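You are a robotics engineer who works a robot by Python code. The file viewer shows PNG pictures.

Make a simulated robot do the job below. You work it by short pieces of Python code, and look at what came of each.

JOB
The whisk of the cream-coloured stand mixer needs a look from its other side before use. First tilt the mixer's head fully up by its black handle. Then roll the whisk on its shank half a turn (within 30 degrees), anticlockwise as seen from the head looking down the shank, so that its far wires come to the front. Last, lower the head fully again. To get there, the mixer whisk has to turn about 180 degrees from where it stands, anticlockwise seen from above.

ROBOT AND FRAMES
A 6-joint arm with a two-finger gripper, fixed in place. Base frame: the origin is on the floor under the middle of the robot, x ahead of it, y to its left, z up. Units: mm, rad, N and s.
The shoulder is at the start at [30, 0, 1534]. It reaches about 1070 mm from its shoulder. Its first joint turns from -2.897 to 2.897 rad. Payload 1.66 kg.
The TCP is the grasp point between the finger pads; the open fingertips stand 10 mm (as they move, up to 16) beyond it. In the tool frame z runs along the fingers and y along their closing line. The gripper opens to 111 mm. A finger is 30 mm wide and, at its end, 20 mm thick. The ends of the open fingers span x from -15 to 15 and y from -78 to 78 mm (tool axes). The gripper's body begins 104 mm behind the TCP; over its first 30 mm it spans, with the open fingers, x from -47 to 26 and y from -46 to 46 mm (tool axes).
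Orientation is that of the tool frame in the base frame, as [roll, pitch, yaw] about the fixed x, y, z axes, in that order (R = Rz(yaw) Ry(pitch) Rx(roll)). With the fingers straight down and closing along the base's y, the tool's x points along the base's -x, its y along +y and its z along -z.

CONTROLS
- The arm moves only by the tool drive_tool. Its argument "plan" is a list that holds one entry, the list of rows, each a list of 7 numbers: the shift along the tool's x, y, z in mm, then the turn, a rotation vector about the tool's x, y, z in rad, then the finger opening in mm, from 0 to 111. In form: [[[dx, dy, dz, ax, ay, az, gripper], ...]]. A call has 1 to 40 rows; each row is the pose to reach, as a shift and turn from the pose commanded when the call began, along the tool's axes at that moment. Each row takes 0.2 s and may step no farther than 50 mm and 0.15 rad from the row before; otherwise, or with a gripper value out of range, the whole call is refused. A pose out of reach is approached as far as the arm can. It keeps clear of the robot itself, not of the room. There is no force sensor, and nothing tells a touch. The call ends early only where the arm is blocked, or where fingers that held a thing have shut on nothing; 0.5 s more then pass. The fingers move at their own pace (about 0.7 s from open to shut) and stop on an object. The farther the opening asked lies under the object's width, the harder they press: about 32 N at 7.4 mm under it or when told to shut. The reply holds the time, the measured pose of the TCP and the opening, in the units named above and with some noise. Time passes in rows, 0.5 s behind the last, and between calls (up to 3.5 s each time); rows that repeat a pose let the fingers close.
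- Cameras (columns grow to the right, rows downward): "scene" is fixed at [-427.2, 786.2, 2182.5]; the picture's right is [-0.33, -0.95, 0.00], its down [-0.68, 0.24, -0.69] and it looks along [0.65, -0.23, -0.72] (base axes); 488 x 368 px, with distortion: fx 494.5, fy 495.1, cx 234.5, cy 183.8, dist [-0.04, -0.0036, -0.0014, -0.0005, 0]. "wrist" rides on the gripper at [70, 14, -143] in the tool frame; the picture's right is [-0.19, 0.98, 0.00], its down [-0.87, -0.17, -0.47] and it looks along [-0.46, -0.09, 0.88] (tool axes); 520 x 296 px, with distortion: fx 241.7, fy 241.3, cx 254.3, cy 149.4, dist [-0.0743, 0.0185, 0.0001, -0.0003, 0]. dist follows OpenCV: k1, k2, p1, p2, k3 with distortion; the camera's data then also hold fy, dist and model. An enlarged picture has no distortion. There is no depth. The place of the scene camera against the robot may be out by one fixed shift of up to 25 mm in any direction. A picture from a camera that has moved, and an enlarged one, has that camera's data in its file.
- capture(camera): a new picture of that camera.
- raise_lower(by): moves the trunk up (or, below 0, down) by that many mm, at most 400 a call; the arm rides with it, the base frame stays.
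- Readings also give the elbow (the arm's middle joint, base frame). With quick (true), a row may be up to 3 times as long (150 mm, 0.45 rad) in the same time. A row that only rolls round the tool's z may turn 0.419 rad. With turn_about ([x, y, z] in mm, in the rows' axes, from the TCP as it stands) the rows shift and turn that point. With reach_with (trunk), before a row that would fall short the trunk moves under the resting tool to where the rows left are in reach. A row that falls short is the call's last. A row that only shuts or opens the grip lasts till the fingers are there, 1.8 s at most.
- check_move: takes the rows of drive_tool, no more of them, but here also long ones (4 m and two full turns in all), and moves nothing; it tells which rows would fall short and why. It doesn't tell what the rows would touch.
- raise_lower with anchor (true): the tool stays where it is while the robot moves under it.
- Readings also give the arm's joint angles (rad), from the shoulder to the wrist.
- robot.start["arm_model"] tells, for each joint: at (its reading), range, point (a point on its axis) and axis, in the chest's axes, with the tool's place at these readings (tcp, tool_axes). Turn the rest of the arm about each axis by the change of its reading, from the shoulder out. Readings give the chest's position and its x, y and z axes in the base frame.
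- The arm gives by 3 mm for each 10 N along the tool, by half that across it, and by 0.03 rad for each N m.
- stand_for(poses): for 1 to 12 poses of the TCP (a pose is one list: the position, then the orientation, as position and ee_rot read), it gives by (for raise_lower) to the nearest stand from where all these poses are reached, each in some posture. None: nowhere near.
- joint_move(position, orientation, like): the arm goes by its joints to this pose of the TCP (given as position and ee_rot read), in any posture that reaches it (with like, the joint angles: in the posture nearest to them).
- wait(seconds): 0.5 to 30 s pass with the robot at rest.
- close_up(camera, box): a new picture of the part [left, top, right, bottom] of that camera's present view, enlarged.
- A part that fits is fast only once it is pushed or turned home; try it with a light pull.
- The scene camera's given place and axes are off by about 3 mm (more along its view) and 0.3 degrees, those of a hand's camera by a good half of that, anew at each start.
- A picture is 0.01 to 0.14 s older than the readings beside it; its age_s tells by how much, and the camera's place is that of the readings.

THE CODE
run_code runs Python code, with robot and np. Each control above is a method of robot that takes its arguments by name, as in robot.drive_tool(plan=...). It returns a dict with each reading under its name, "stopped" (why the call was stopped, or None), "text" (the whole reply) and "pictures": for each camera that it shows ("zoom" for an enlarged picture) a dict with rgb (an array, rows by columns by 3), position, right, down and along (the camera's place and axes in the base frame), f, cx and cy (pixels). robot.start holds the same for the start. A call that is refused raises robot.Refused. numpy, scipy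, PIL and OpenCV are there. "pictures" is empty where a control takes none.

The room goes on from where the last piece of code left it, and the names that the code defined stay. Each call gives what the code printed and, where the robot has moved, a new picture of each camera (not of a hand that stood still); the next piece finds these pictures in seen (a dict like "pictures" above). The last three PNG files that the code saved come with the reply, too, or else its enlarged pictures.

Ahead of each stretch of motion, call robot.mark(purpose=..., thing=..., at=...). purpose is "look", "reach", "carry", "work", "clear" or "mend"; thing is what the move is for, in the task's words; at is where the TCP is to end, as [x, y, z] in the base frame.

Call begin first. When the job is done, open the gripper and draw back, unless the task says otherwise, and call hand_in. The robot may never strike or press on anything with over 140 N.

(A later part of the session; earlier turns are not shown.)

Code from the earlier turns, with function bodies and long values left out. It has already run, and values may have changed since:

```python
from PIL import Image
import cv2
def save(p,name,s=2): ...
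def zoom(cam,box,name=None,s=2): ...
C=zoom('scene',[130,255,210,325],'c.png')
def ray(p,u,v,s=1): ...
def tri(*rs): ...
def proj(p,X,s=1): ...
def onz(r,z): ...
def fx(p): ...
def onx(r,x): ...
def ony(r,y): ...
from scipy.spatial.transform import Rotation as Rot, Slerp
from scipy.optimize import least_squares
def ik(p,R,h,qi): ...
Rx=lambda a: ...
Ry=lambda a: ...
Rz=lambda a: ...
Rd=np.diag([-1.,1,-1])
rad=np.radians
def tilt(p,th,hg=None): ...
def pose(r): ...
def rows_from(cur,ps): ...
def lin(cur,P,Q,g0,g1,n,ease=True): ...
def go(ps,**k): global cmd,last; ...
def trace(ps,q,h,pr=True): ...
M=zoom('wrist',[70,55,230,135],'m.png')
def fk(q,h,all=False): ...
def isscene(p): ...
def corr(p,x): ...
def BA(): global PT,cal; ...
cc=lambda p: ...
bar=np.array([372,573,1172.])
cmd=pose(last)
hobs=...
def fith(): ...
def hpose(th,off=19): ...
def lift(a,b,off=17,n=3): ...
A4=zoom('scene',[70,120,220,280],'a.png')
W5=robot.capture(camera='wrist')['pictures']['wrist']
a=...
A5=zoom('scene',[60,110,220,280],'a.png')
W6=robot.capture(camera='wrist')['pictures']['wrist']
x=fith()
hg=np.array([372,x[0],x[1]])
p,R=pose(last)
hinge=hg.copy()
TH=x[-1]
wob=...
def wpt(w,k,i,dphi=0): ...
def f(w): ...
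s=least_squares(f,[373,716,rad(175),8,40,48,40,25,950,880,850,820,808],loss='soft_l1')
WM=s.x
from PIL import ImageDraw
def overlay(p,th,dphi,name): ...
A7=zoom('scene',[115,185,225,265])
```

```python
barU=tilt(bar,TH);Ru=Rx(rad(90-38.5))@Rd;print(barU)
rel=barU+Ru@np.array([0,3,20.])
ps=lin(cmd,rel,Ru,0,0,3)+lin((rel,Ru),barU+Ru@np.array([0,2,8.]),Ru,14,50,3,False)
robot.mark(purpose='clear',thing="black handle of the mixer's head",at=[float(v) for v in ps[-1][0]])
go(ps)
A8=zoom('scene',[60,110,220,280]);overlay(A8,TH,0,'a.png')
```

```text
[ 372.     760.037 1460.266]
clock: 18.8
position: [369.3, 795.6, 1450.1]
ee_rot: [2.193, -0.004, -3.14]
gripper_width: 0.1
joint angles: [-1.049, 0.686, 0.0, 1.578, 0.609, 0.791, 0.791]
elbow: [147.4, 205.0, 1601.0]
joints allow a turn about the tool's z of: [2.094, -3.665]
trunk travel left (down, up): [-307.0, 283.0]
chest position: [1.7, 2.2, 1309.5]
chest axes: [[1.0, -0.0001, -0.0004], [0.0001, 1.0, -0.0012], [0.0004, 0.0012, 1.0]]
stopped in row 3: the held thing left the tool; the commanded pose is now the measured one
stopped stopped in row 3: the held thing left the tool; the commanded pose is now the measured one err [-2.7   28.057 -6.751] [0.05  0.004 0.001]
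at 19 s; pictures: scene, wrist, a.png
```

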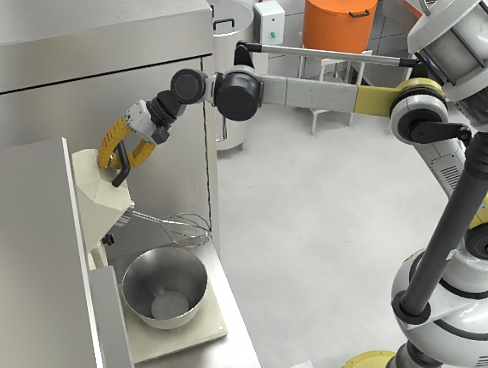

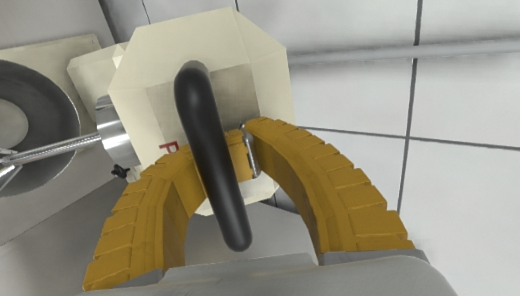

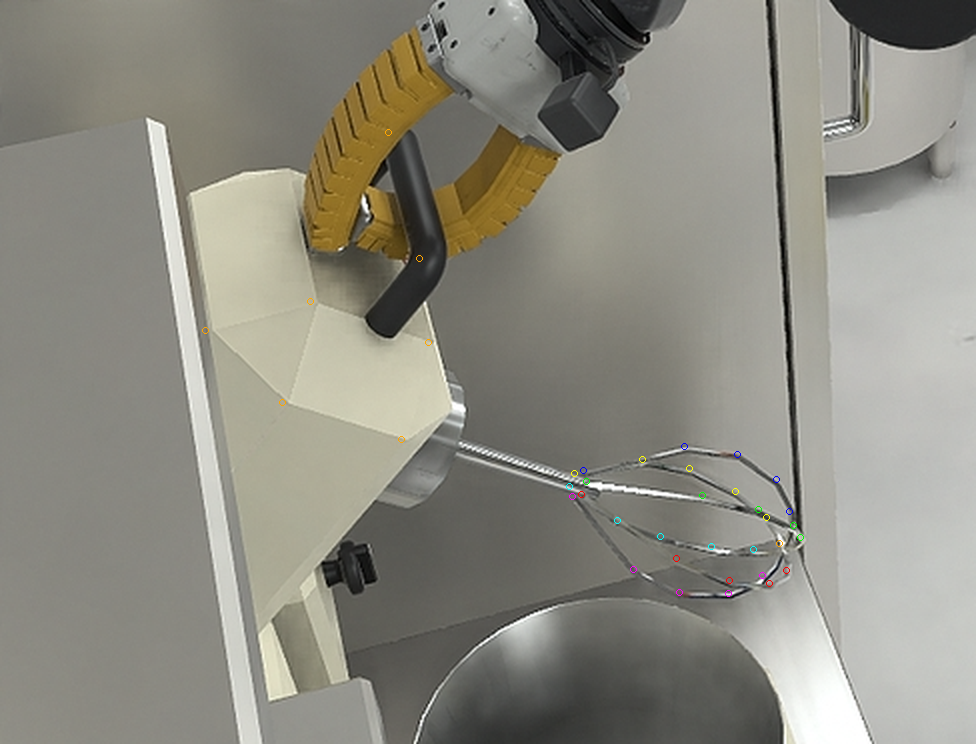

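```python
def fitth(ob,t0=0.8):
    def f(x):
        r=[]
        for k,l in ob.items():
            for p,u,v in l:
                o,d=ray(cc(p),u,v,2);e=tilt(PT[k],x[0])-o;r+=list(e-d*(e@d))
        return np.array(r)
    s=least_squares(f,[t0]);print('tilt',np.degrees(s.x[0]),np.sqrt(np.mean(s.fun**2)));return s.x[0]
fitth({'top':[(A5,210,331)],'nose_top':[(A5,309,303)],'side_up':[(A5,282,400)],'side_lo':[(A5,401,437)]})
t1=fitth({'top':[(A8,216,329)],'nose_top':[(A8,317,303)],'side_up':[(A8,288,400)],'side_lo':[(A8,407,439)]})
cmd=pose(last);p,R=cmd
b=tilt(bar,t1);er=(b-hinge);er[0]=0;er/=np.linalg.norm(er);et=np.array([0,er[2],-er[1]])
print('bar in tool',R.T@(b-p),er,et)
ps=[(p+er*d,R,46) for d in (1.5,6,13,19,23)]
robot.mark(purpose='mend',thing="finger hooked round the black handle",at=[float(v) for v in ps[-1][0]])
go(ps)
A9=zoom('scene',[60,110,220,280]);overlay(A9,TH,0,'a.png');W7=robot.capture(camera='wrist')['pictures']['wrist'];overlay(W7,TH,0,'w.png')
```

```text
tilt 47.652850127191236 0.7416225406440446
tilt 47.15930416260842 0.6050539899968533
bar in tool [ -2.606 -16.034 -36.198] [ 0.    -0.555  0.832] [0.    0.832 0.555]
clock: 20.2
position: [370.2, 787.7, 1464.4]
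ee_rot: [2.182, -0.003, -3.141]
gripper_width: 49.7
joint angles: [-1.04, 0.646, 0.0, 1.567, 0.628, 0.784, 0.773]
elbow: [143.8, 195.7, 1606.6]
joints allow a turn about the tool's z of: [2.094, -3.665]
trunk travel left (down, up): [-307.0, 283.0]
chest position: [2.6, 2.3, 1310.0]
chest axes: [[1.0, 0.0, -0.0009], [0.0, 1.0, -0.0022], [0.0009, 0.0022, 1.0]]
stopped None err [ 0.9    4.862 -4.835] [ 0.011 -0.001 -0.001]
at 20 s; pictures: scene, wrist, a.png, w.png
```

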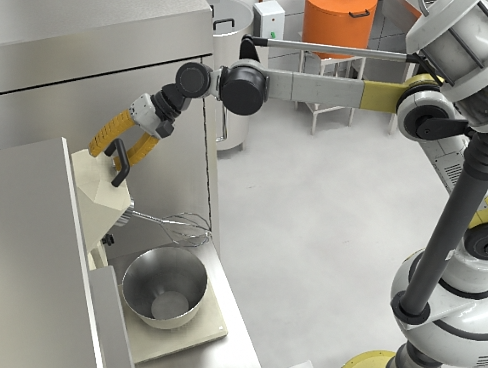

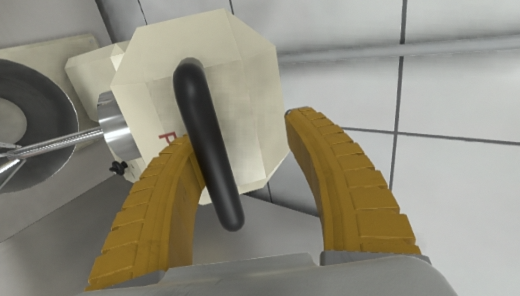

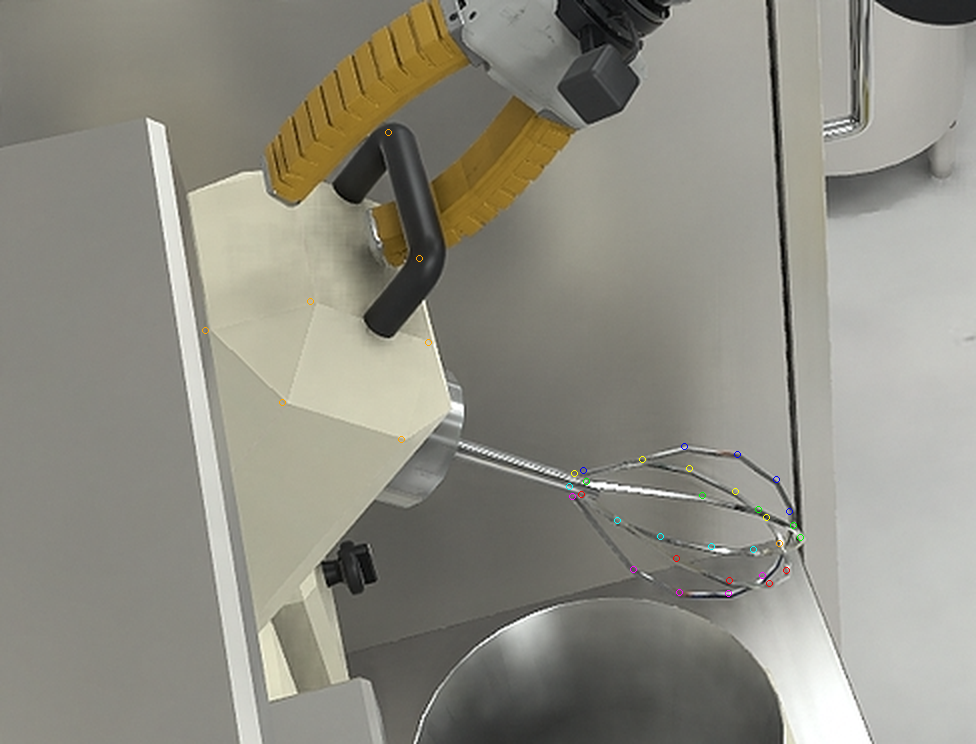

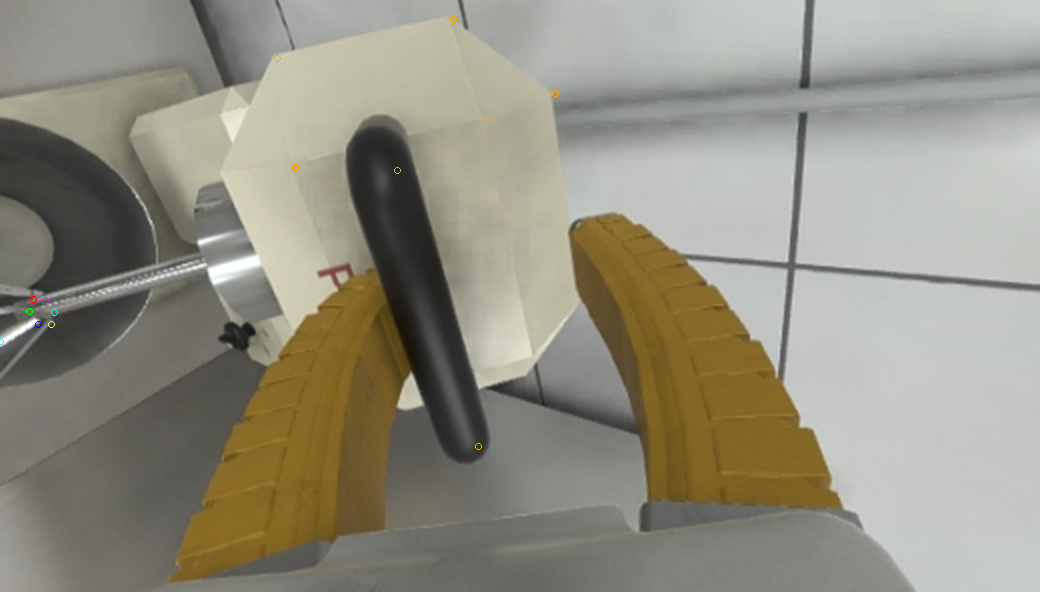

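```python
p,R=cmd
ps=[(p+et*d,R,46) for d in (4,9,13)]
robot.mark(purpose='work',thing="mixer's head, pressed to its upper stop by the black handle",at=[float(v) for v in ps[-1][0]])
go(ps)
A10=zoom('scene',[60,110,220,280]);overlay(A10,TH,0,'a.png');W8=robot.capture(camera='wrist')['pictures']['wrist'];overlay(W8,TH,0,'w.png')
def shift(P,Q,box=(165,140,215,180)):
    g=lambda p:cv2.resize(cv2.cvtColor(p['rgb'],cv2.COLOR_RGB2GRAY),None,fx=4,fy=4,interpolation=cv2.INTER_CUBIC)
    l,t,r,b=[4*v for v in box];m=cv2.matchTemplate(g(Q)[t-80:b+80,l-80:r+80],g(P)[t:b,l:r],cv2.TM_CCOEFF_NORMED);_,mx,_,loc=cv2.minMaxLoc(m);return (np.array(loc)-80)/4,mx
for Q in (A8,A9,A10): print(shift(A5,Q,(165,145,205,180)))
```

```text
clock: 21.6
position: [370.6, 796.3, 1468.4]
ee_rot: [2.172, -0.005, 3.141]
gripper_width: 49.0
joint angles: [-1.047, 0.67, 0.0, 1.545, 0.63, 0.773, 0.778]
elbow: [146.4, 201.4, 1604.3]
joints allow a turn about the tool's z of: [2.094, -3.665]
trunk travel left (down, up): [-307.0, 283.0]
chest position: [2.9, 2.1, 1310.0]
chest axes: [[1.0, 0.0, -0.0012], [0.0, 1.0, -0.0021], [0.0012, 0.0021, 1.0]]
stopped None err [ 1.3    2.647 -8.048] [ 0.021  0.001 -0.002]
(array([4.  , 0.75]), 0.9968864917755127)
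(array([3.25, 0.75]), 0.9874908924102783)
(array([0., 0.]), 0.9918456673622131)
at 22 s; pictures: scene, wrist, a.png, w.png
```

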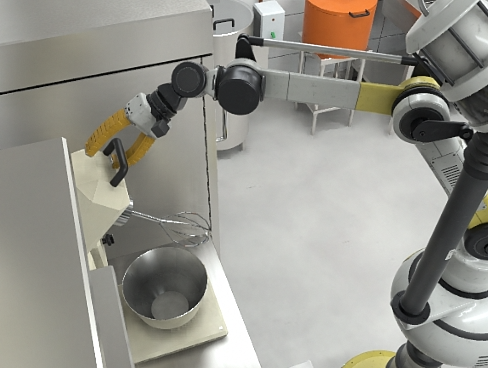

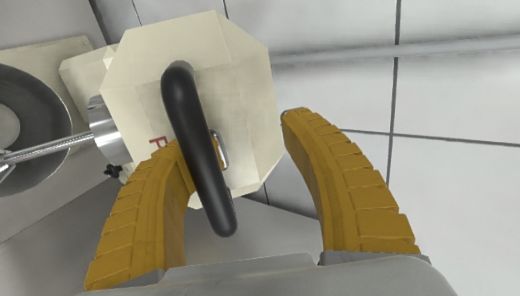

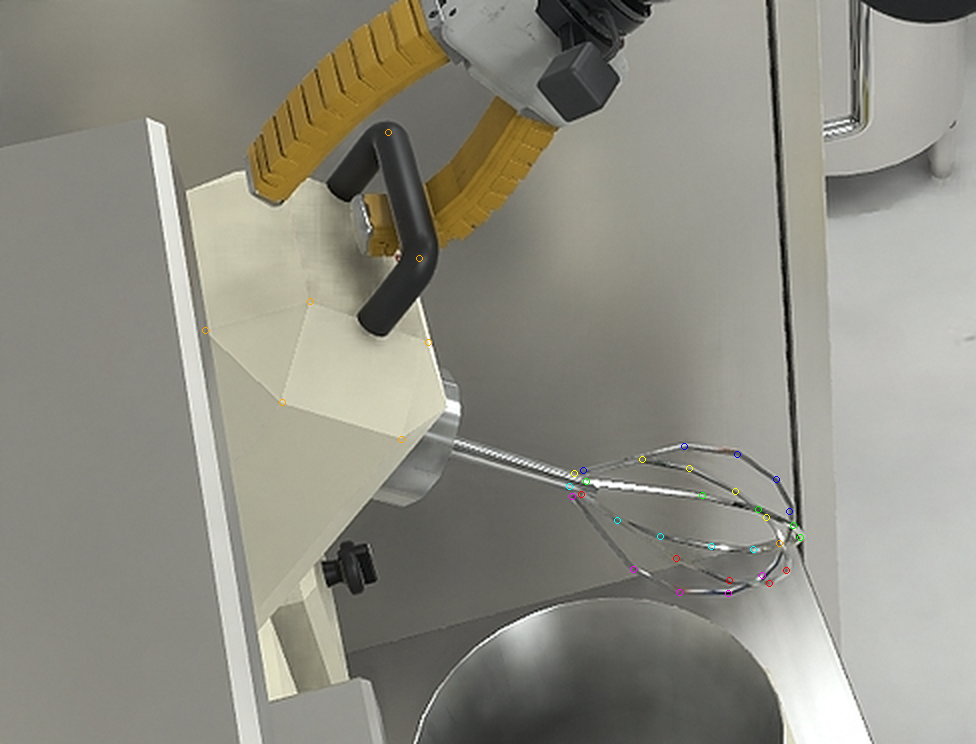

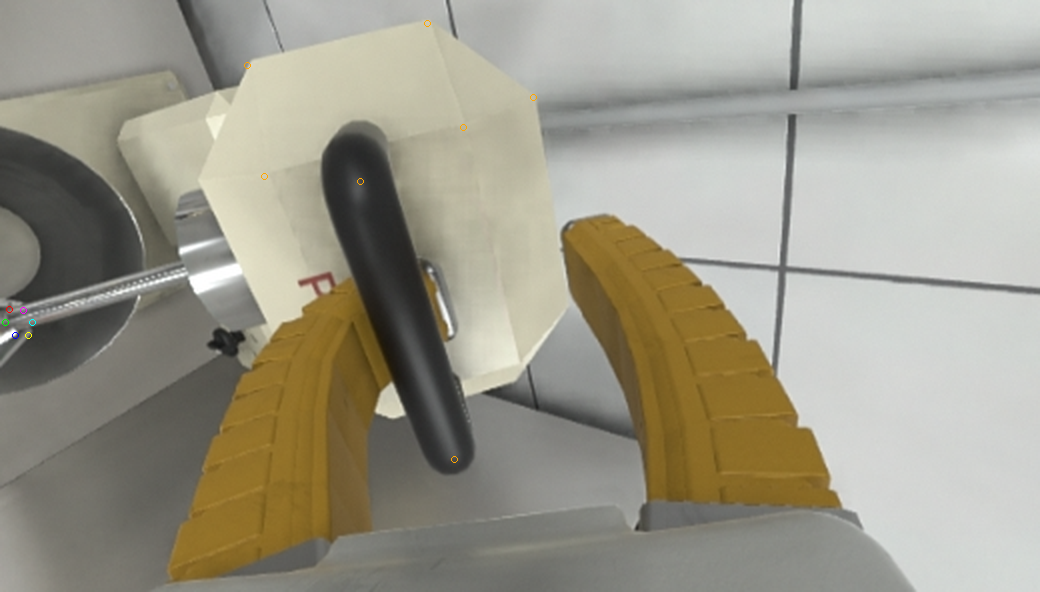

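```python
wa=Rx(-TH)@np.array([0,0,1.]);wf=Rx(-TH)@np.array([0,-1.,0])
wt=tilt([WM[0],WM[1],803.8],TH);print(wt,wa,wf)
Rw0=Rx(np.pi-TH)@Rd;print(Rw0)
for dl in (-30,30):
    print(dl);q=np.array([-.8,.9,0,2.7,2.4,1,-1])
    for P,roll in [(wt-wa*35+wf*100,0),(wt-wa*35,0),(wt+wa*54,0),(wt+wa*54,90),(wt+wa*54,180),(wt-wa*35,180)]:
        q,e,m=ik(P,Rw0@Rz(rad(dl+roll)),1055,q);print(np.round(P),q,round(e,3),round(m,3))
from scipy.interpolate import PchipInterpolator
Rr=Rx(rad(90-35))@Rd
def spline(keys,N):
    # keys: (row, position, pitch deg, roll deg, grip)
    t=[k[0] for k in keys];Y=np.array([[*k[1],k[2],k[3],k[4]] for k in keys]);S=PchipInterpolator(t,Y)
    return [(y[:3],Rx(rad(90+y[3]))@Rd@Rz(rad(y[4])),float(np.clip(y[5],0,111))) for y in S(np.arange(1,N+1))]
up=90-np.degrees(TH)
over=wt-wa*35+wf*100+[0,0,255]
bt=lambda y,z:barU-Rr@np.array([0,y,z])
ps=spline([(0,cmd[0],-35.6,0,46),(1,bt(-22,-17),-35,0,54),(2,bt(-13,-3),-35,0,62),(3,bt(-10,20),-35,0,70),(4,bt(-10,50),-33,0,78),(9,[372,575,1475],4,-14,105),(15,over,up,-30,111)],15)
trace(ps,np.array(last['joint angles']),1310)
print(robot.check_move(plan=[rows_from(cmd,ps)])['text'])
def steps(ps):
    a=[cmd]+[p[:2] for p in ps]
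    print(np.round([np.linalg.norm(y[0]-x[0]) for x,y in zip(a,a[1:])]),np.round([Rot.from_matrix(x[1].T@y[1]).magnitude() for x,y in zip(a,a[1:])],3))
steps(ps)
```

```text
[ 373.614  584.705 1105.954] [0.    0.739 0.673] [ 0.    -0.673  0.739]
[[-1.     0.     0.   ]
 [ 0.    -0.673  0.739]
 [ 0.     0.739  0.673]]
-30
[ 374.  491. 1156.] [-0.729  0.784  0.     2.859  2.455  1.056 -1.065] 0.0 0.055
[ 374.  559. 1082.] [-0.828  1.028  0.     2.886  2.503  0.995 -1.156] 0.0 0.029
[ 374.  625. 1142.] [-0.908  0.924  0.     2.662  2.547  0.949 -1.235] 0.0 0.253
[ 374.  625. 1142.] [-0.908  0.924  0.     2.662  2.547  0.949  0.336] 0.0 0.253
[ 374.  625. 1142.] [-0.908  0.924  0.     2.662  2.547  0.949  1.907] 0.0 0.253
[ 374.  559. 1082.] [-0.828  1.028  0.     2.886  2.503  0.995  1.985] 0.0 0.029
30
[ 374.  491. 1156.] [-0.729  0.784  0.     2.859  2.455  1.056 -0.018] 0.0 0.055
[ 374.  559. 1082.] [-0.828  1.028  0.     2.886  2.503  0.995 -0.109] 0.0 0.029
[ 374.  625. 1142.] [-0.908  0.924  0.     2.662  2.547  0.949 -0.188] 0.0 0.253
[ 374.  625. 1142.] [-0.908  0.924  0.     2.662  2.547  0.949  1.383] 0.0 0.253
[ 374.  625. 1142.] [-0.908  0.924  0.     2.662  2.547  0.949  2.954] 0.0 0.048
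[ 374.  559. 1082.] [-0.828  1.028  0.     2.886  2.503  0.995  3.033] 0.0 -0.031
1 [ 372.  787. 1469.] [-1.039  0.66   0.     1.554  0.626  0.787  0.773] sum 2.213 0.0
2 [ 372.  770. 1469.] [-1.027  0.612  0.     1.582  0.637  0.794  0.759] sum 2.194 0.0
3 [ 372.  749. 1480.] [-1.01   0.556  0.     1.585  0.649  0.804  0.74 ] sum 2.141 0.0
4 [ 372.  725. 1497.] [-0.985  0.48   0.     1.596  0.705  0.797  0.687] sum 2.077 0.0
5 [ 372.  695. 1496.] [-0.948  0.391  0.     1.69   0.822  0.776  0.568] sum 2.082 0.0
6 [ 372.  662. 1492.] [-0.898  0.309  0.     1.816  1.012  0.754  0.364] sum 2.124 0.0
7 [ 372.  629. 1487.] [-0.845  0.256  0.     1.957  1.245  0.753  0.117] sum 2.214 0.0
8 [ 372.  599. 1481.] [-0.796  0.246  0.     2.103  1.476  0.777 -0.121] sum 2.349 0.0
9 [ 372.  575. 1475.] [-0.761  0.271  0.     2.235  1.667  0.812 -0.311] sum 2.507 0.0
10 [ 372.  556. 1468.] [-0.738  0.32   0.     2.356  1.823  0.849 -0.461] sum 2.676 0.0
11 [ 372.  539. 1459.] [-0.72   0.389  0.     2.477  1.967  0.89  -0.596] sum 2.866 0.0
12 [ 372.  523. 1449.] [-0.71   0.476  0.     2.594  2.1    0.933 -0.721] sum 3.070 0.0
13 [ 373.  509. 1438.] [-0.708  0.575  0.     2.7    2.226  0.974 -0.839] sum 3.276 0.0
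14 [ 373.  499. 1425.] [-0.714  0.68   0.     2.79   2.344  1.015 -0.953] sum 3.470 0.0
15 [ 374.  491. 1411.] [-0.729  0.784  0.     2.859  2.455  1.056 -1.065] sum 3.644 0.0
every row is in reach
[11. 17. 23. 30. 29. 33. 34. 31. 24. 20. 20. 19. 18. 16. 15.] [0.012 0.    0.    0.035 0.081 0.134 0.162 0.167 0.147 0.128 0.125 0.123
 0.12  0.116 0.113]
at 22 s; pictures: scene, wrist
```

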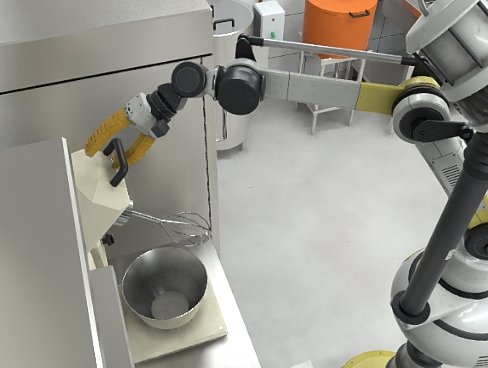

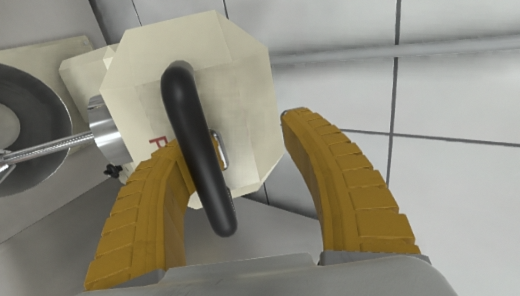

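```python
over=wt-wa*35+wf*100+[0,0,265]
ps=spline([(0,cmd[0],-35.6,0,46),(1,bt(-22,-17),-35,0,54),(2,bt(-13,-3),-35,0,62),(3,bt(-10,20),-35,0,70),(4,bt(-10,50),-33,0,78),(9,[372,578,1478],-2,-12,105),(16,over,up,-30,111)],16)
steps(ps)
c=robot.check_move(plan=[rows_from(cmd,ps)])['text'];print(c)
if 'every row' in c:
    robot.mark(purpose='clear',thing="black handle of the mixer's head",at=[float(v) for v in over])
    go(ps)
    A11=zoom('scene',[60,110,220,280]);overlay(A11,TH,0,'a.png');print(shift(A5,A11,(165,145,205,180)))
```

```text
[11. 17. 23. 30. 29. 33. 33. 30. 23. 18. 18. 17. 16. 14. 13. 11.] [0.012 0.    0.    0.035 0.071 0.11  0.133 0.139 0.129 0.118 0.118 0.119
 0.119 0.12  0.12  0.121]
every row is in reach
clock: 25.4
position: [372.5, 491.1, 1430.6]
ee_rot: [0.779, 0.387, 2.775]
gripper_width: 109.2
joint angles: [-0.723, 0.716, 0.0, 2.813, 2.435, 1.051, -1.052]
elbow: [214.6, 162.2, 1592.5]
joints allow a turn about the tool's z of: [4.014, -1.92]
trunk travel left (down, up): [-307.0, 283.0]
chest position: [0.6, -0.2, 1309.8]
chest axes: [[1.0, 0.0, 0.0001], [0.0, 1.0, 0.0001], [-0.0001, -0.0001, 1.0]]
stopped None err [-1.114 -0.395  9.28 ] [-0.019 -0.002 -0.003]
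(array([0., 0.]), 0.9708520174026489)
at 25 s; pictures: scene, wrist, a.png
```

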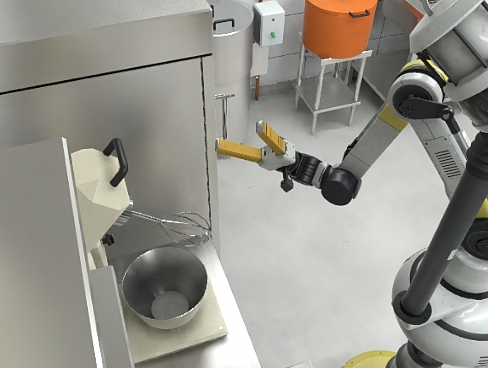

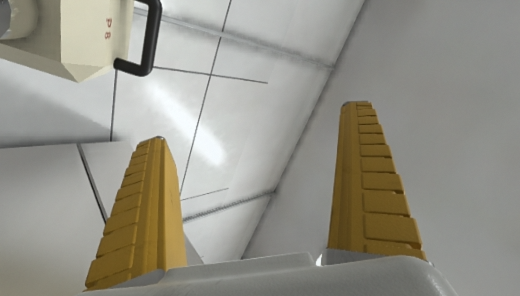

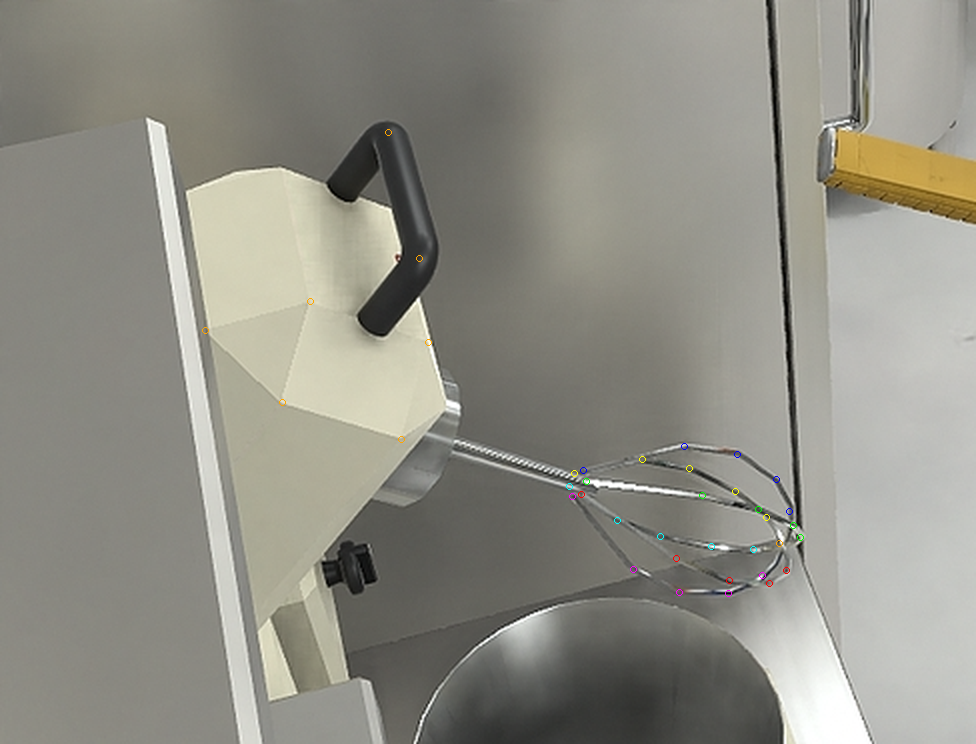

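```python
gw=wt+wa*54
robot.mark(purpose='reach',thing="mixer whisk",at=[float(v) for v in gw])
r=robot.raise_lower(by=-265);print(r['text']);cmd=pose(r);last=r
Rw=Rw0@Rz(rad(-30))
ps=lin(cmd,wt-wa*30,Rw,111,111,5);steps(ps)
c=robot.check_move(plan=[rows_from(cmd,ps)])['text'];print(c)
if 'every row' in c and not r['stopped']:
    go(ps)
A12=zoom('scene',[130,185,270,290]);overlay(A12,TH,0,'a.png');W9=robot.capture(camera='wrist')['pictures']['wrist'];overlay(W9,TH,0,'w.png')
```

```text
clock: 29.0
position: [373.4, 489.4, 1165.5]
ee_rot: [0.78, 0.387, 2.776]
gripper_width: 109.2
joint angles: [-0.721, 0.712, 0.0, 2.81, 2.433, 1.051, -1.051]
elbow: [213.7, 160.8, 1328.5]
trunk travel left (down, up): [-42.0, 548.0]
chest position: [-0.1, -0.1, 1043.5]
chest axes: [[1.0, 0.0, 0.0], [0.0, 1.0, 0.0], [0.0, 0.0, 1.0]]
[16. 24. 27. 24. 16.] [0.003 0.005 0.005 0.005 0.003]
every row is in reach
clock: 30.4
position: [372.9, 563.5, 1084.9]
ee_rot: [0.756, 0.382, 2.768]
gripper_width: 109.2
joint angles: [-0.836, 0.997, 0.0, 2.854, 2.506, 0.993, -1.168]
elbow: [239.2, 234.2, 1249.2]
joints allow a turn about the tool's z of: [4.189, -1.745]
trunk travel left (down, up): [-42.0, 548.0]
chest position: [-0.2, -0.3, 1043.4]
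chest axes: [[1.0, 0.0, 0.0001], [0.0, 1.0, 0.0002], [-0.0001, -0.0002, 1.0]]
stopped None err [-0.714  0.975 -0.854] [ 0.002 -0.005 -0.001]
at 30 s; pictures: scene, wrist, a.png, w.png
```

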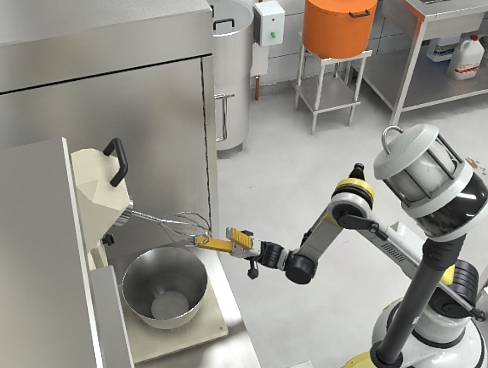

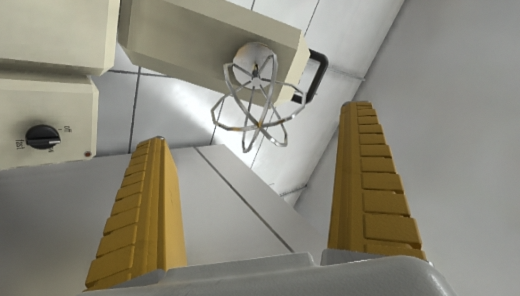

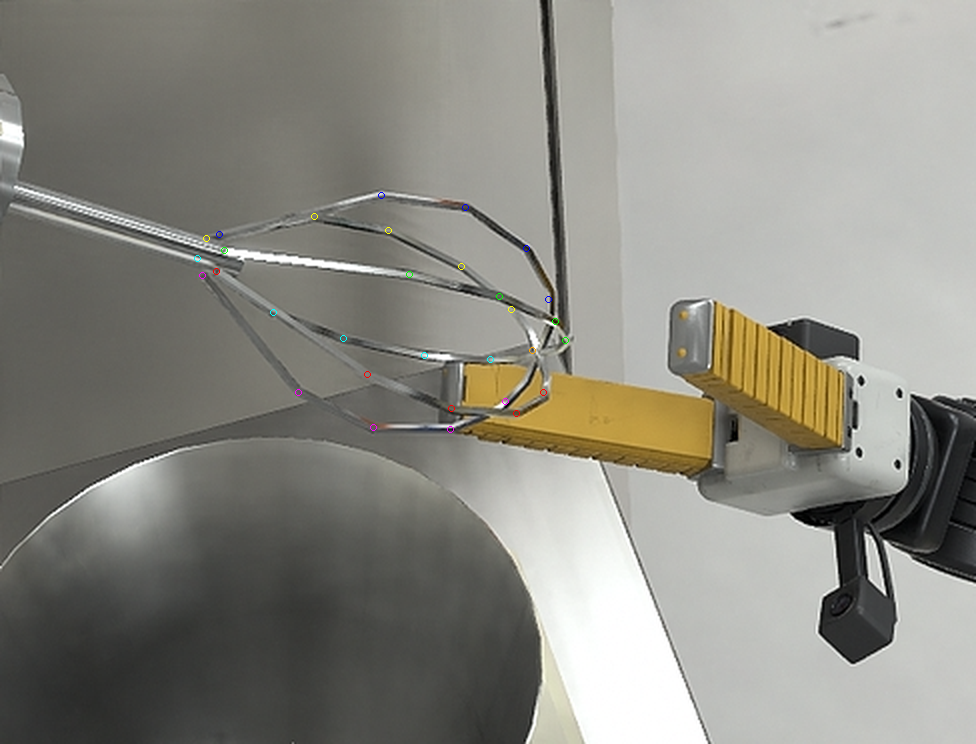

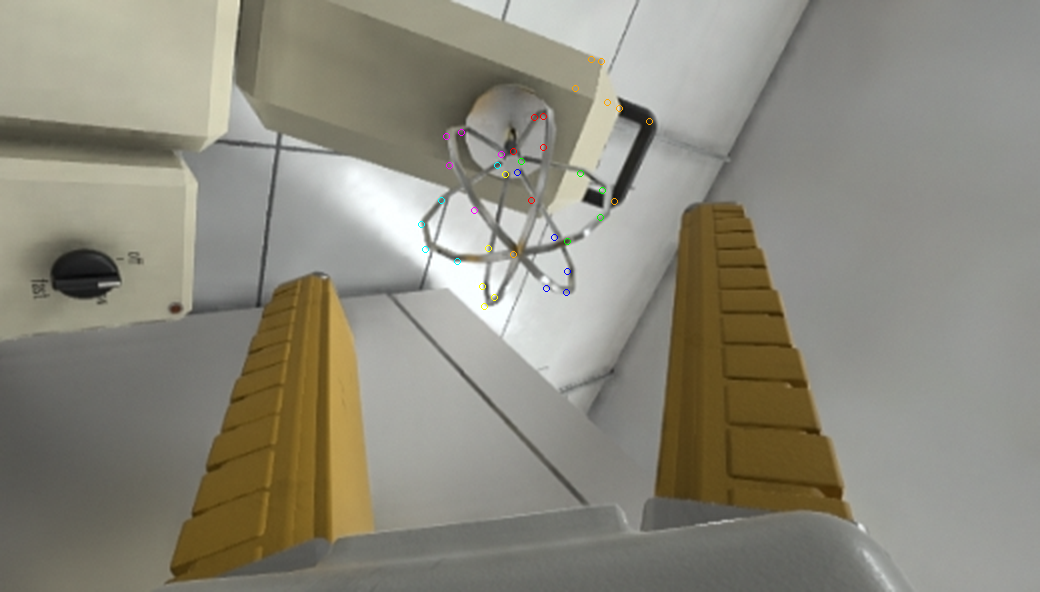

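```python
KN0=zoom('wrist',[0,100,110,170])
gw=wt+wa*53+Rw[:,1]*1.8
ps=lin(cmd,gw,Rw,111,111,6)+[(gw,Rw,88)];steps(ps)
robot.mark(purpose='reach',thing="mixer whisk",at=[float(v) for v in gw])
go(ps)
A13=zoom('scene',[130,185,270,290]);overlay(A13,TH,0,'a.png');W10=robot.capture(camera='wrist')['pictures']['wrist'];overlay(W10,TH,0,'w.png')
```

```text
[10. 15. 17. 17. 15. 10.  0.] [0. 0. 0. 0. 0. 0. 0.]
clock: 32.7
position: [371.9, 623.2, 1143.0]
ee_rot: [0.759, 0.383, 2.768]
gripper_width: 88.5
joint angles: [-0.908, 0.895, 0.0, 2.646, 2.545, 0.951, -1.239]
elbow: [210.1, 226.9, 1278.4]
joints allow a turn about the tool's z of: [4.189, -1.745]
trunk travel left (down, up): [-42.0, 548.0]
chest position: [-0.1, -0.1, 1043.4]
chest axes: [[1.0, 0.0, 0.0], [0.0, 1.0, 0.0], [0.0, 0.0, 1.0]]
stopped None err [-0.814  0.359  0.207] [-0.001 -0.004 -0.002]
at 33 s; pictures: scene, wrist, a.png, w.png
```

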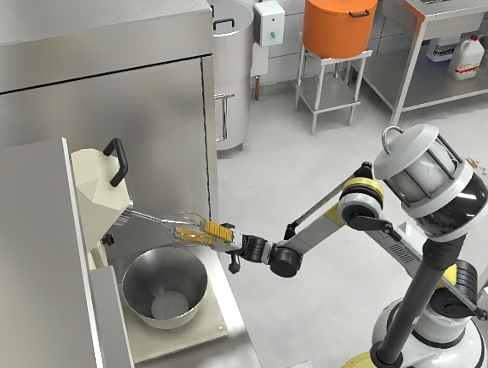

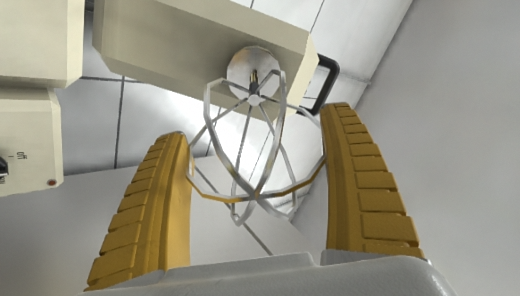

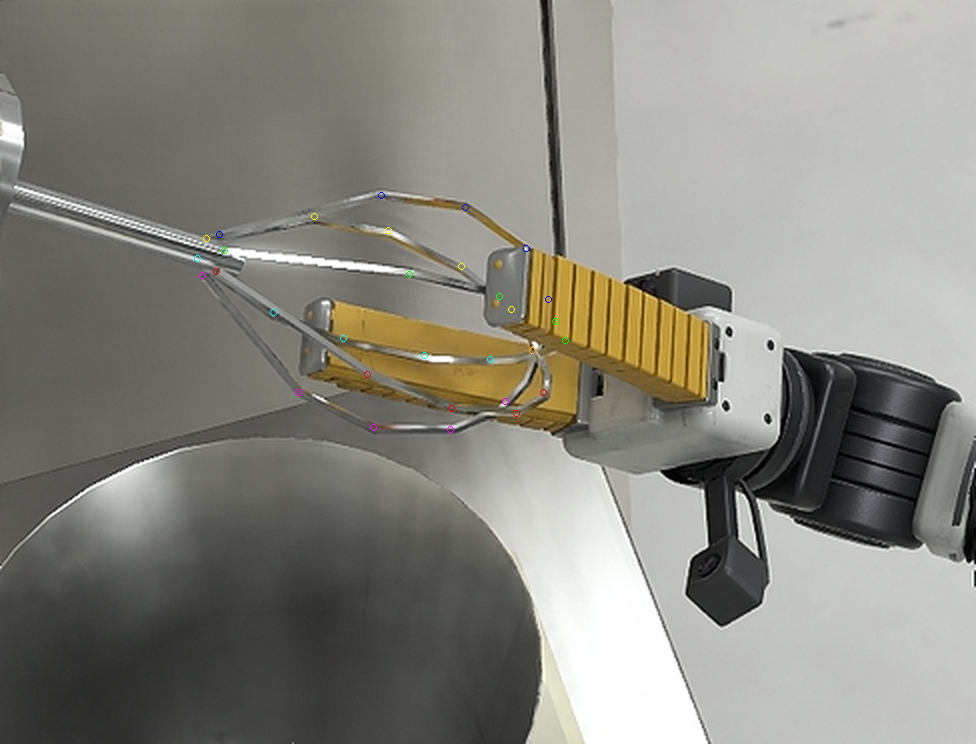

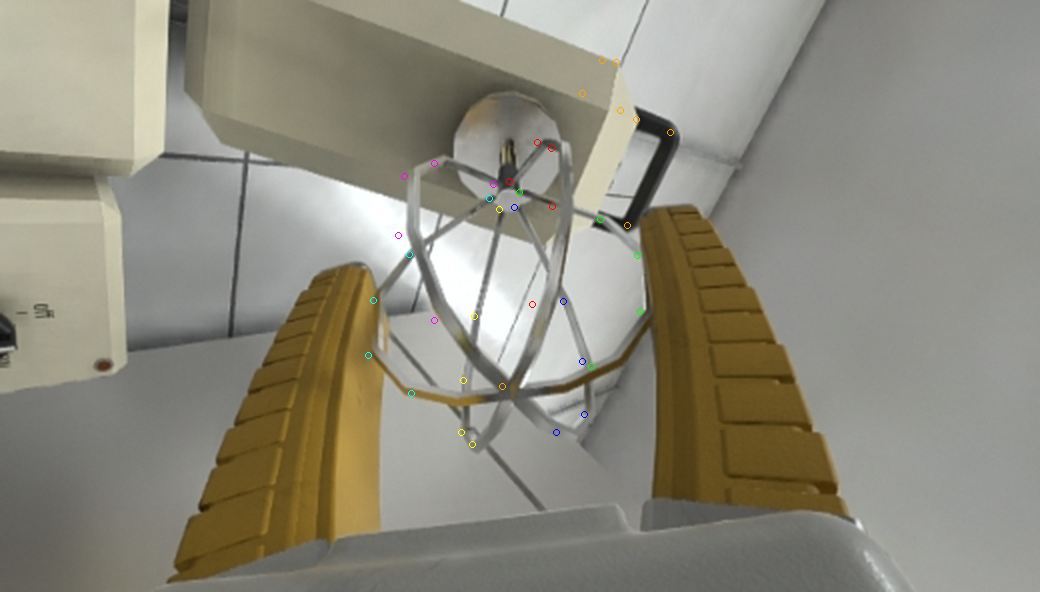

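```python
Q0=zoom('wrist',[160,50,350,240])
ps=[(gw,Rw,80)]+[(gw,Rw@Rz(rad(a)),80) for a in (4,13,24,34,40)]
robot.mark(purpose='work',thing="mixer whisk, rolled half a turn anticlockwise on its shank",at=[float(v) for v in gw])
go(ps)
A14=zoom('scene',[130,185,270,290]);overlay(A14,TH,rad(40),'a.png');W11=robot.capture(camera='wrist')['pictures']['wrist'];overlay(W11,TH,rad(40),'w.png')
```

```text
clock: 34.7
position: [371.7, 623.5, 1141.7]
ee_rot: [0.819, -0.121, -3.02]
gripper_width: 85.3
joint angles: [-0.909, 0.899, 0.0, 2.648, 2.548, 0.955, -0.541]
elbow: [210.1, 227.5, 1278.9]
joints allow a turn about the tool's z of: [3.491, -2.443]
trunk travel left (down, up): [-42.0, 548.0]
chest position: [0.2, -0.2, 1044.0]
chest axes: [[1.0, 0.0, 0.0006], [0.0, 1.0, 0.0003], [-0.0006, -0.0003, 1.0]]
stopped None err [-1.014  0.659 -1.093] [ 0.006 -0.007  0.003]
at 35 s; pictures: scene, wrist, a.png, w.png
```

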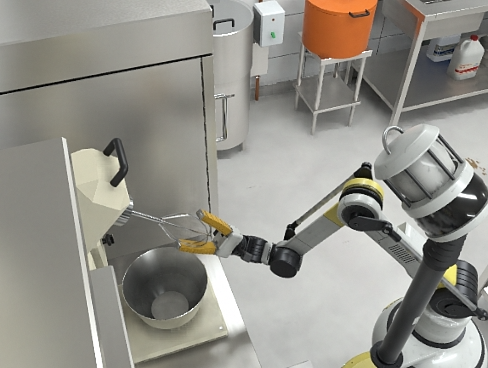

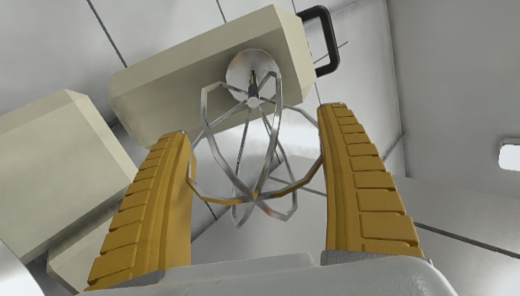

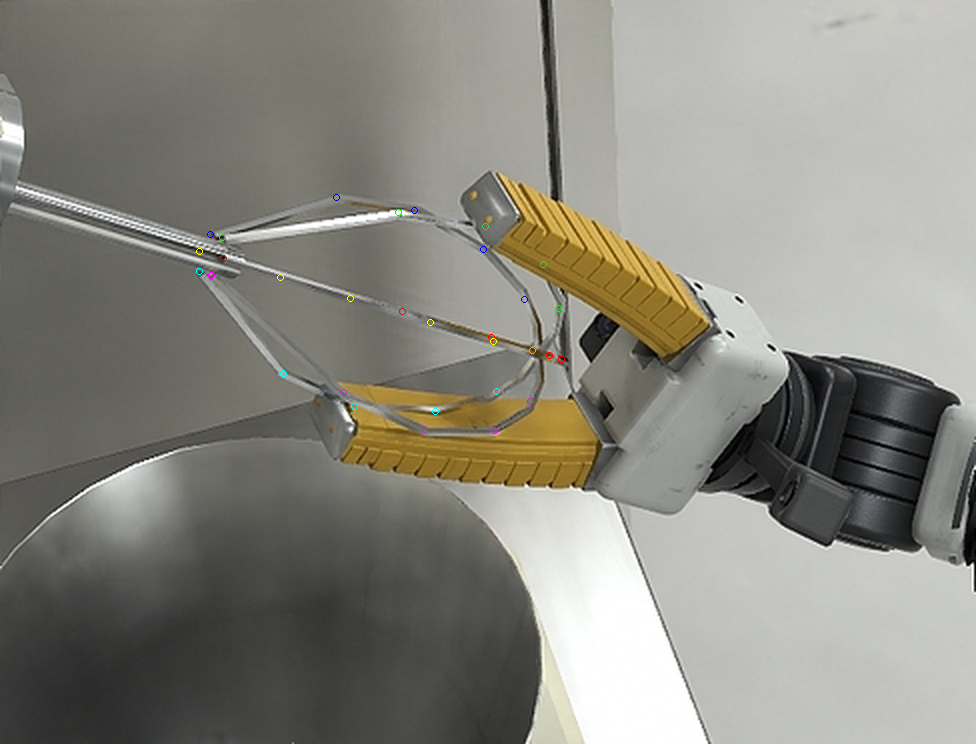

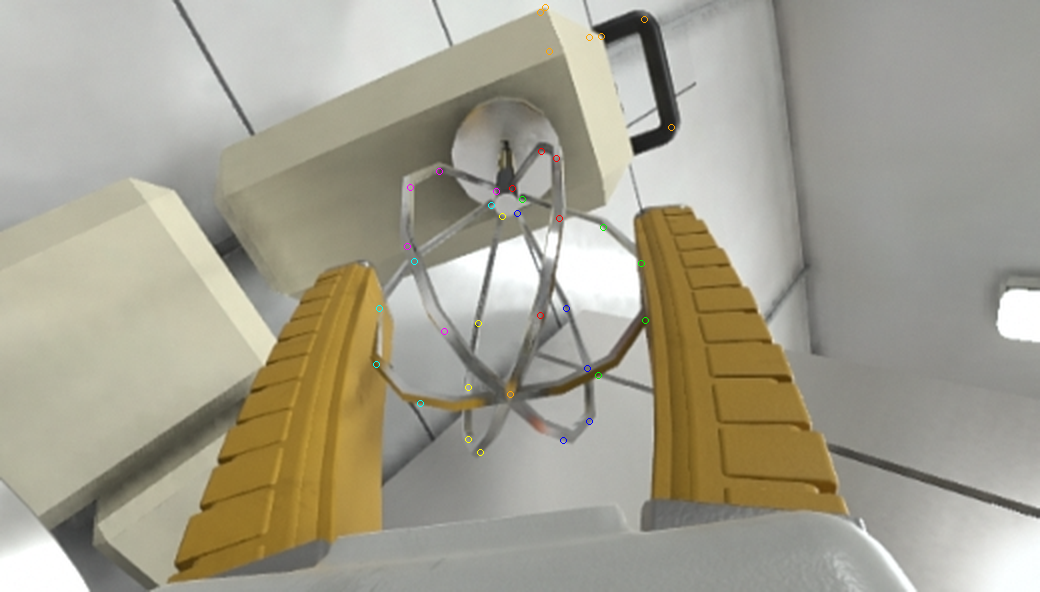

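```python
print(shift(A5,zoom('scene',[60,110,220,280]),(165,145,205,180)))
gw2=gw+wf*1.5+np.array([0.5,0,1.0])
ps=[(gw2,Rw@Rz(rad(a)),80) for a in (45,56,71,87,103,119,135,151,165,175,180)]
c=robot.check_move(plan=[rows_from(cmd,ps)])['text'];print(c)
ps=[(gw2,Rw@Rz(rad(a)),80) for a in (45,56,71,87,103,119,135,151,165,175,180)]
robot.mark(purpose='work',thing="mixer whisk, rolled half a turn anticlockwise on its shank",at=[float(v) for v in gw2])
go(ps)
A15=zoom('scene',[130,185,270,290]);overlay(A15,TH,rad(180),'a.png');W12=robot.capture(camera='wrist')['pictures']['wrist'];overlay(W12,TH,rad(180),'w.png')
print(shift(A5,zoom('scene',[60,110,220,280]),(165,145,205,180)))
```

```text
(array([0.25, 0.25]), 0.9710500836372375)
every row is in reach
clock: 37.2
position: [371.7, 623.6, 1142.0]
ee_rot: [-0.769, -0.387, -0.37]
gripper_width: 85.4
joint angles: [-0.908, 0.888, 0.0, 2.649, 2.538, 0.944, 1.909]
elbow: [209.5, 229.3, 1279.1]
joints allow a turn about the tool's z of: [1.047, -4.887]
trunk travel left (down, up): [-42.0, 548.0]
chest position: [0.3, -0.0, 1044.5]
chest axes: [[1.0, 0.0, 0.0006], [0.0, 1.0, -0.0003], [-0.0006, 0.0003, 1.0]]
stopped None err [-1.514  1.769 -2.902] [-0.011 -0.005 -0.002]
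(array([0.  , 0.25]), 0.970989465713501)
at 37 s; pictures: scene, wrist, a.png, w.png
```

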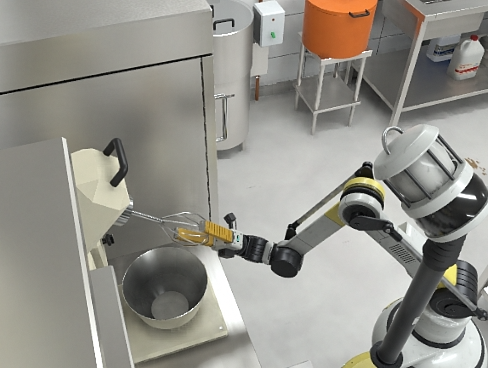

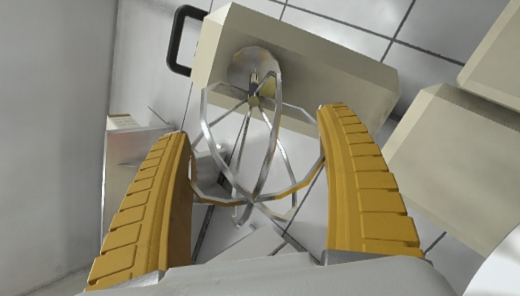

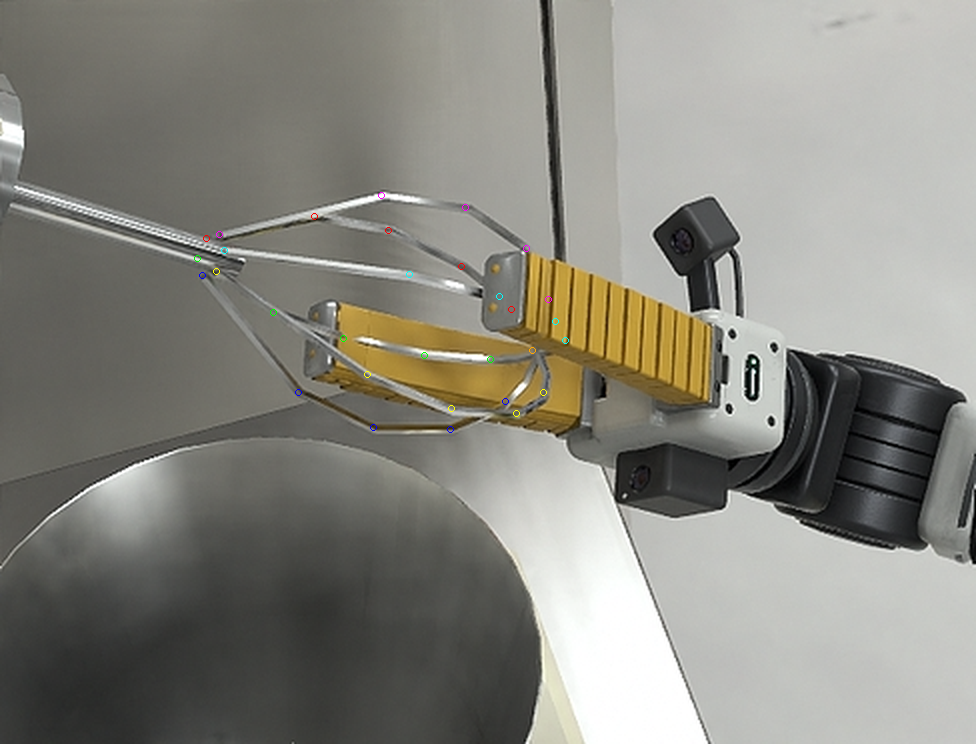

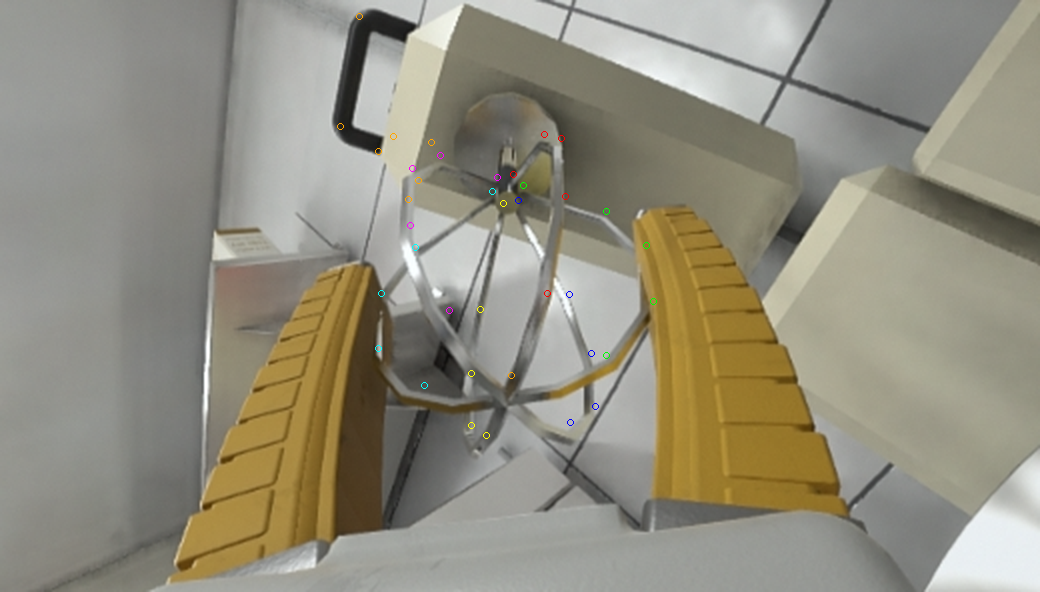

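```python
Rw2=Rw@Rz(np.pi)
gc=gw+np.array([0.3,0.5,-0.7])
low=wt-wa*38+wf*112
ps=[(gc,Rw2,111),(gc-wa*2,Rw2,111)]+spline([(0,gc-wa*2,up,150,111),(1,gc-wa*14,up,150,111),(3,gc-wa*66,up,150,111),(4,gc-wa*85+wf*4,up,148,111),(5,gc-wa*90+wf*22,up,141,111),(7,gc-wa*91+wf*72,up-2,125,111),(10,low,up-7,102,111)],10)
steps(ps)
c=robot.check_move(plan=[rows_from(cmd,ps)])['text'];print(c)
if 'every row' in c:
    robot.mark(purpose='clear',thing="mixer whisk",at=[float(v) for v in low])
    go(ps)
    A16=zoom('scene',[115,185,225,265]);overlay(A16,TH,np.pi,'a.png')
    print(shift(A5,zoom('scene',[60,110,220,280]),(165,145,205,180)))
```

```text
[ 3.  2. 12. 25. 27. 19. 19. 26. 24. 17. 14.  9.] [0.    0.    0.    0.    0.    0.035 0.122 0.138 0.143 0.138 0.137 0.136]
every row is in reach
clock: 40.0
position: [374.2, 481.5, 1163.4]
ee_rot: [-0.274, -0.926, -1.231]
gripper_width: 110.8
joint angles: [-0.679, 0.646, 0.0, 2.793, 2.307, 1.035, 1.339]
elbow: [205.2, 142.1, 1341.8]
joints allow a turn about the tool's z of: [1.571, -4.363]
trunk travel left (down, up): [-42.0, 548.0]
chest position: [0.7, -0.3, 1044.5]
chest axes: [[1.0, 0.0, 0.0], [0.0, 1.0, 0.0], [0.0, 0.0, 1.0]]
stopped None err [0.586 0.303 0.227] [ 0.    -0.007 -0.003]
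(array([0.  , 0.25]), 0.9709112644195557)
at 40 s; pictures: scene, wrist, a.png
```

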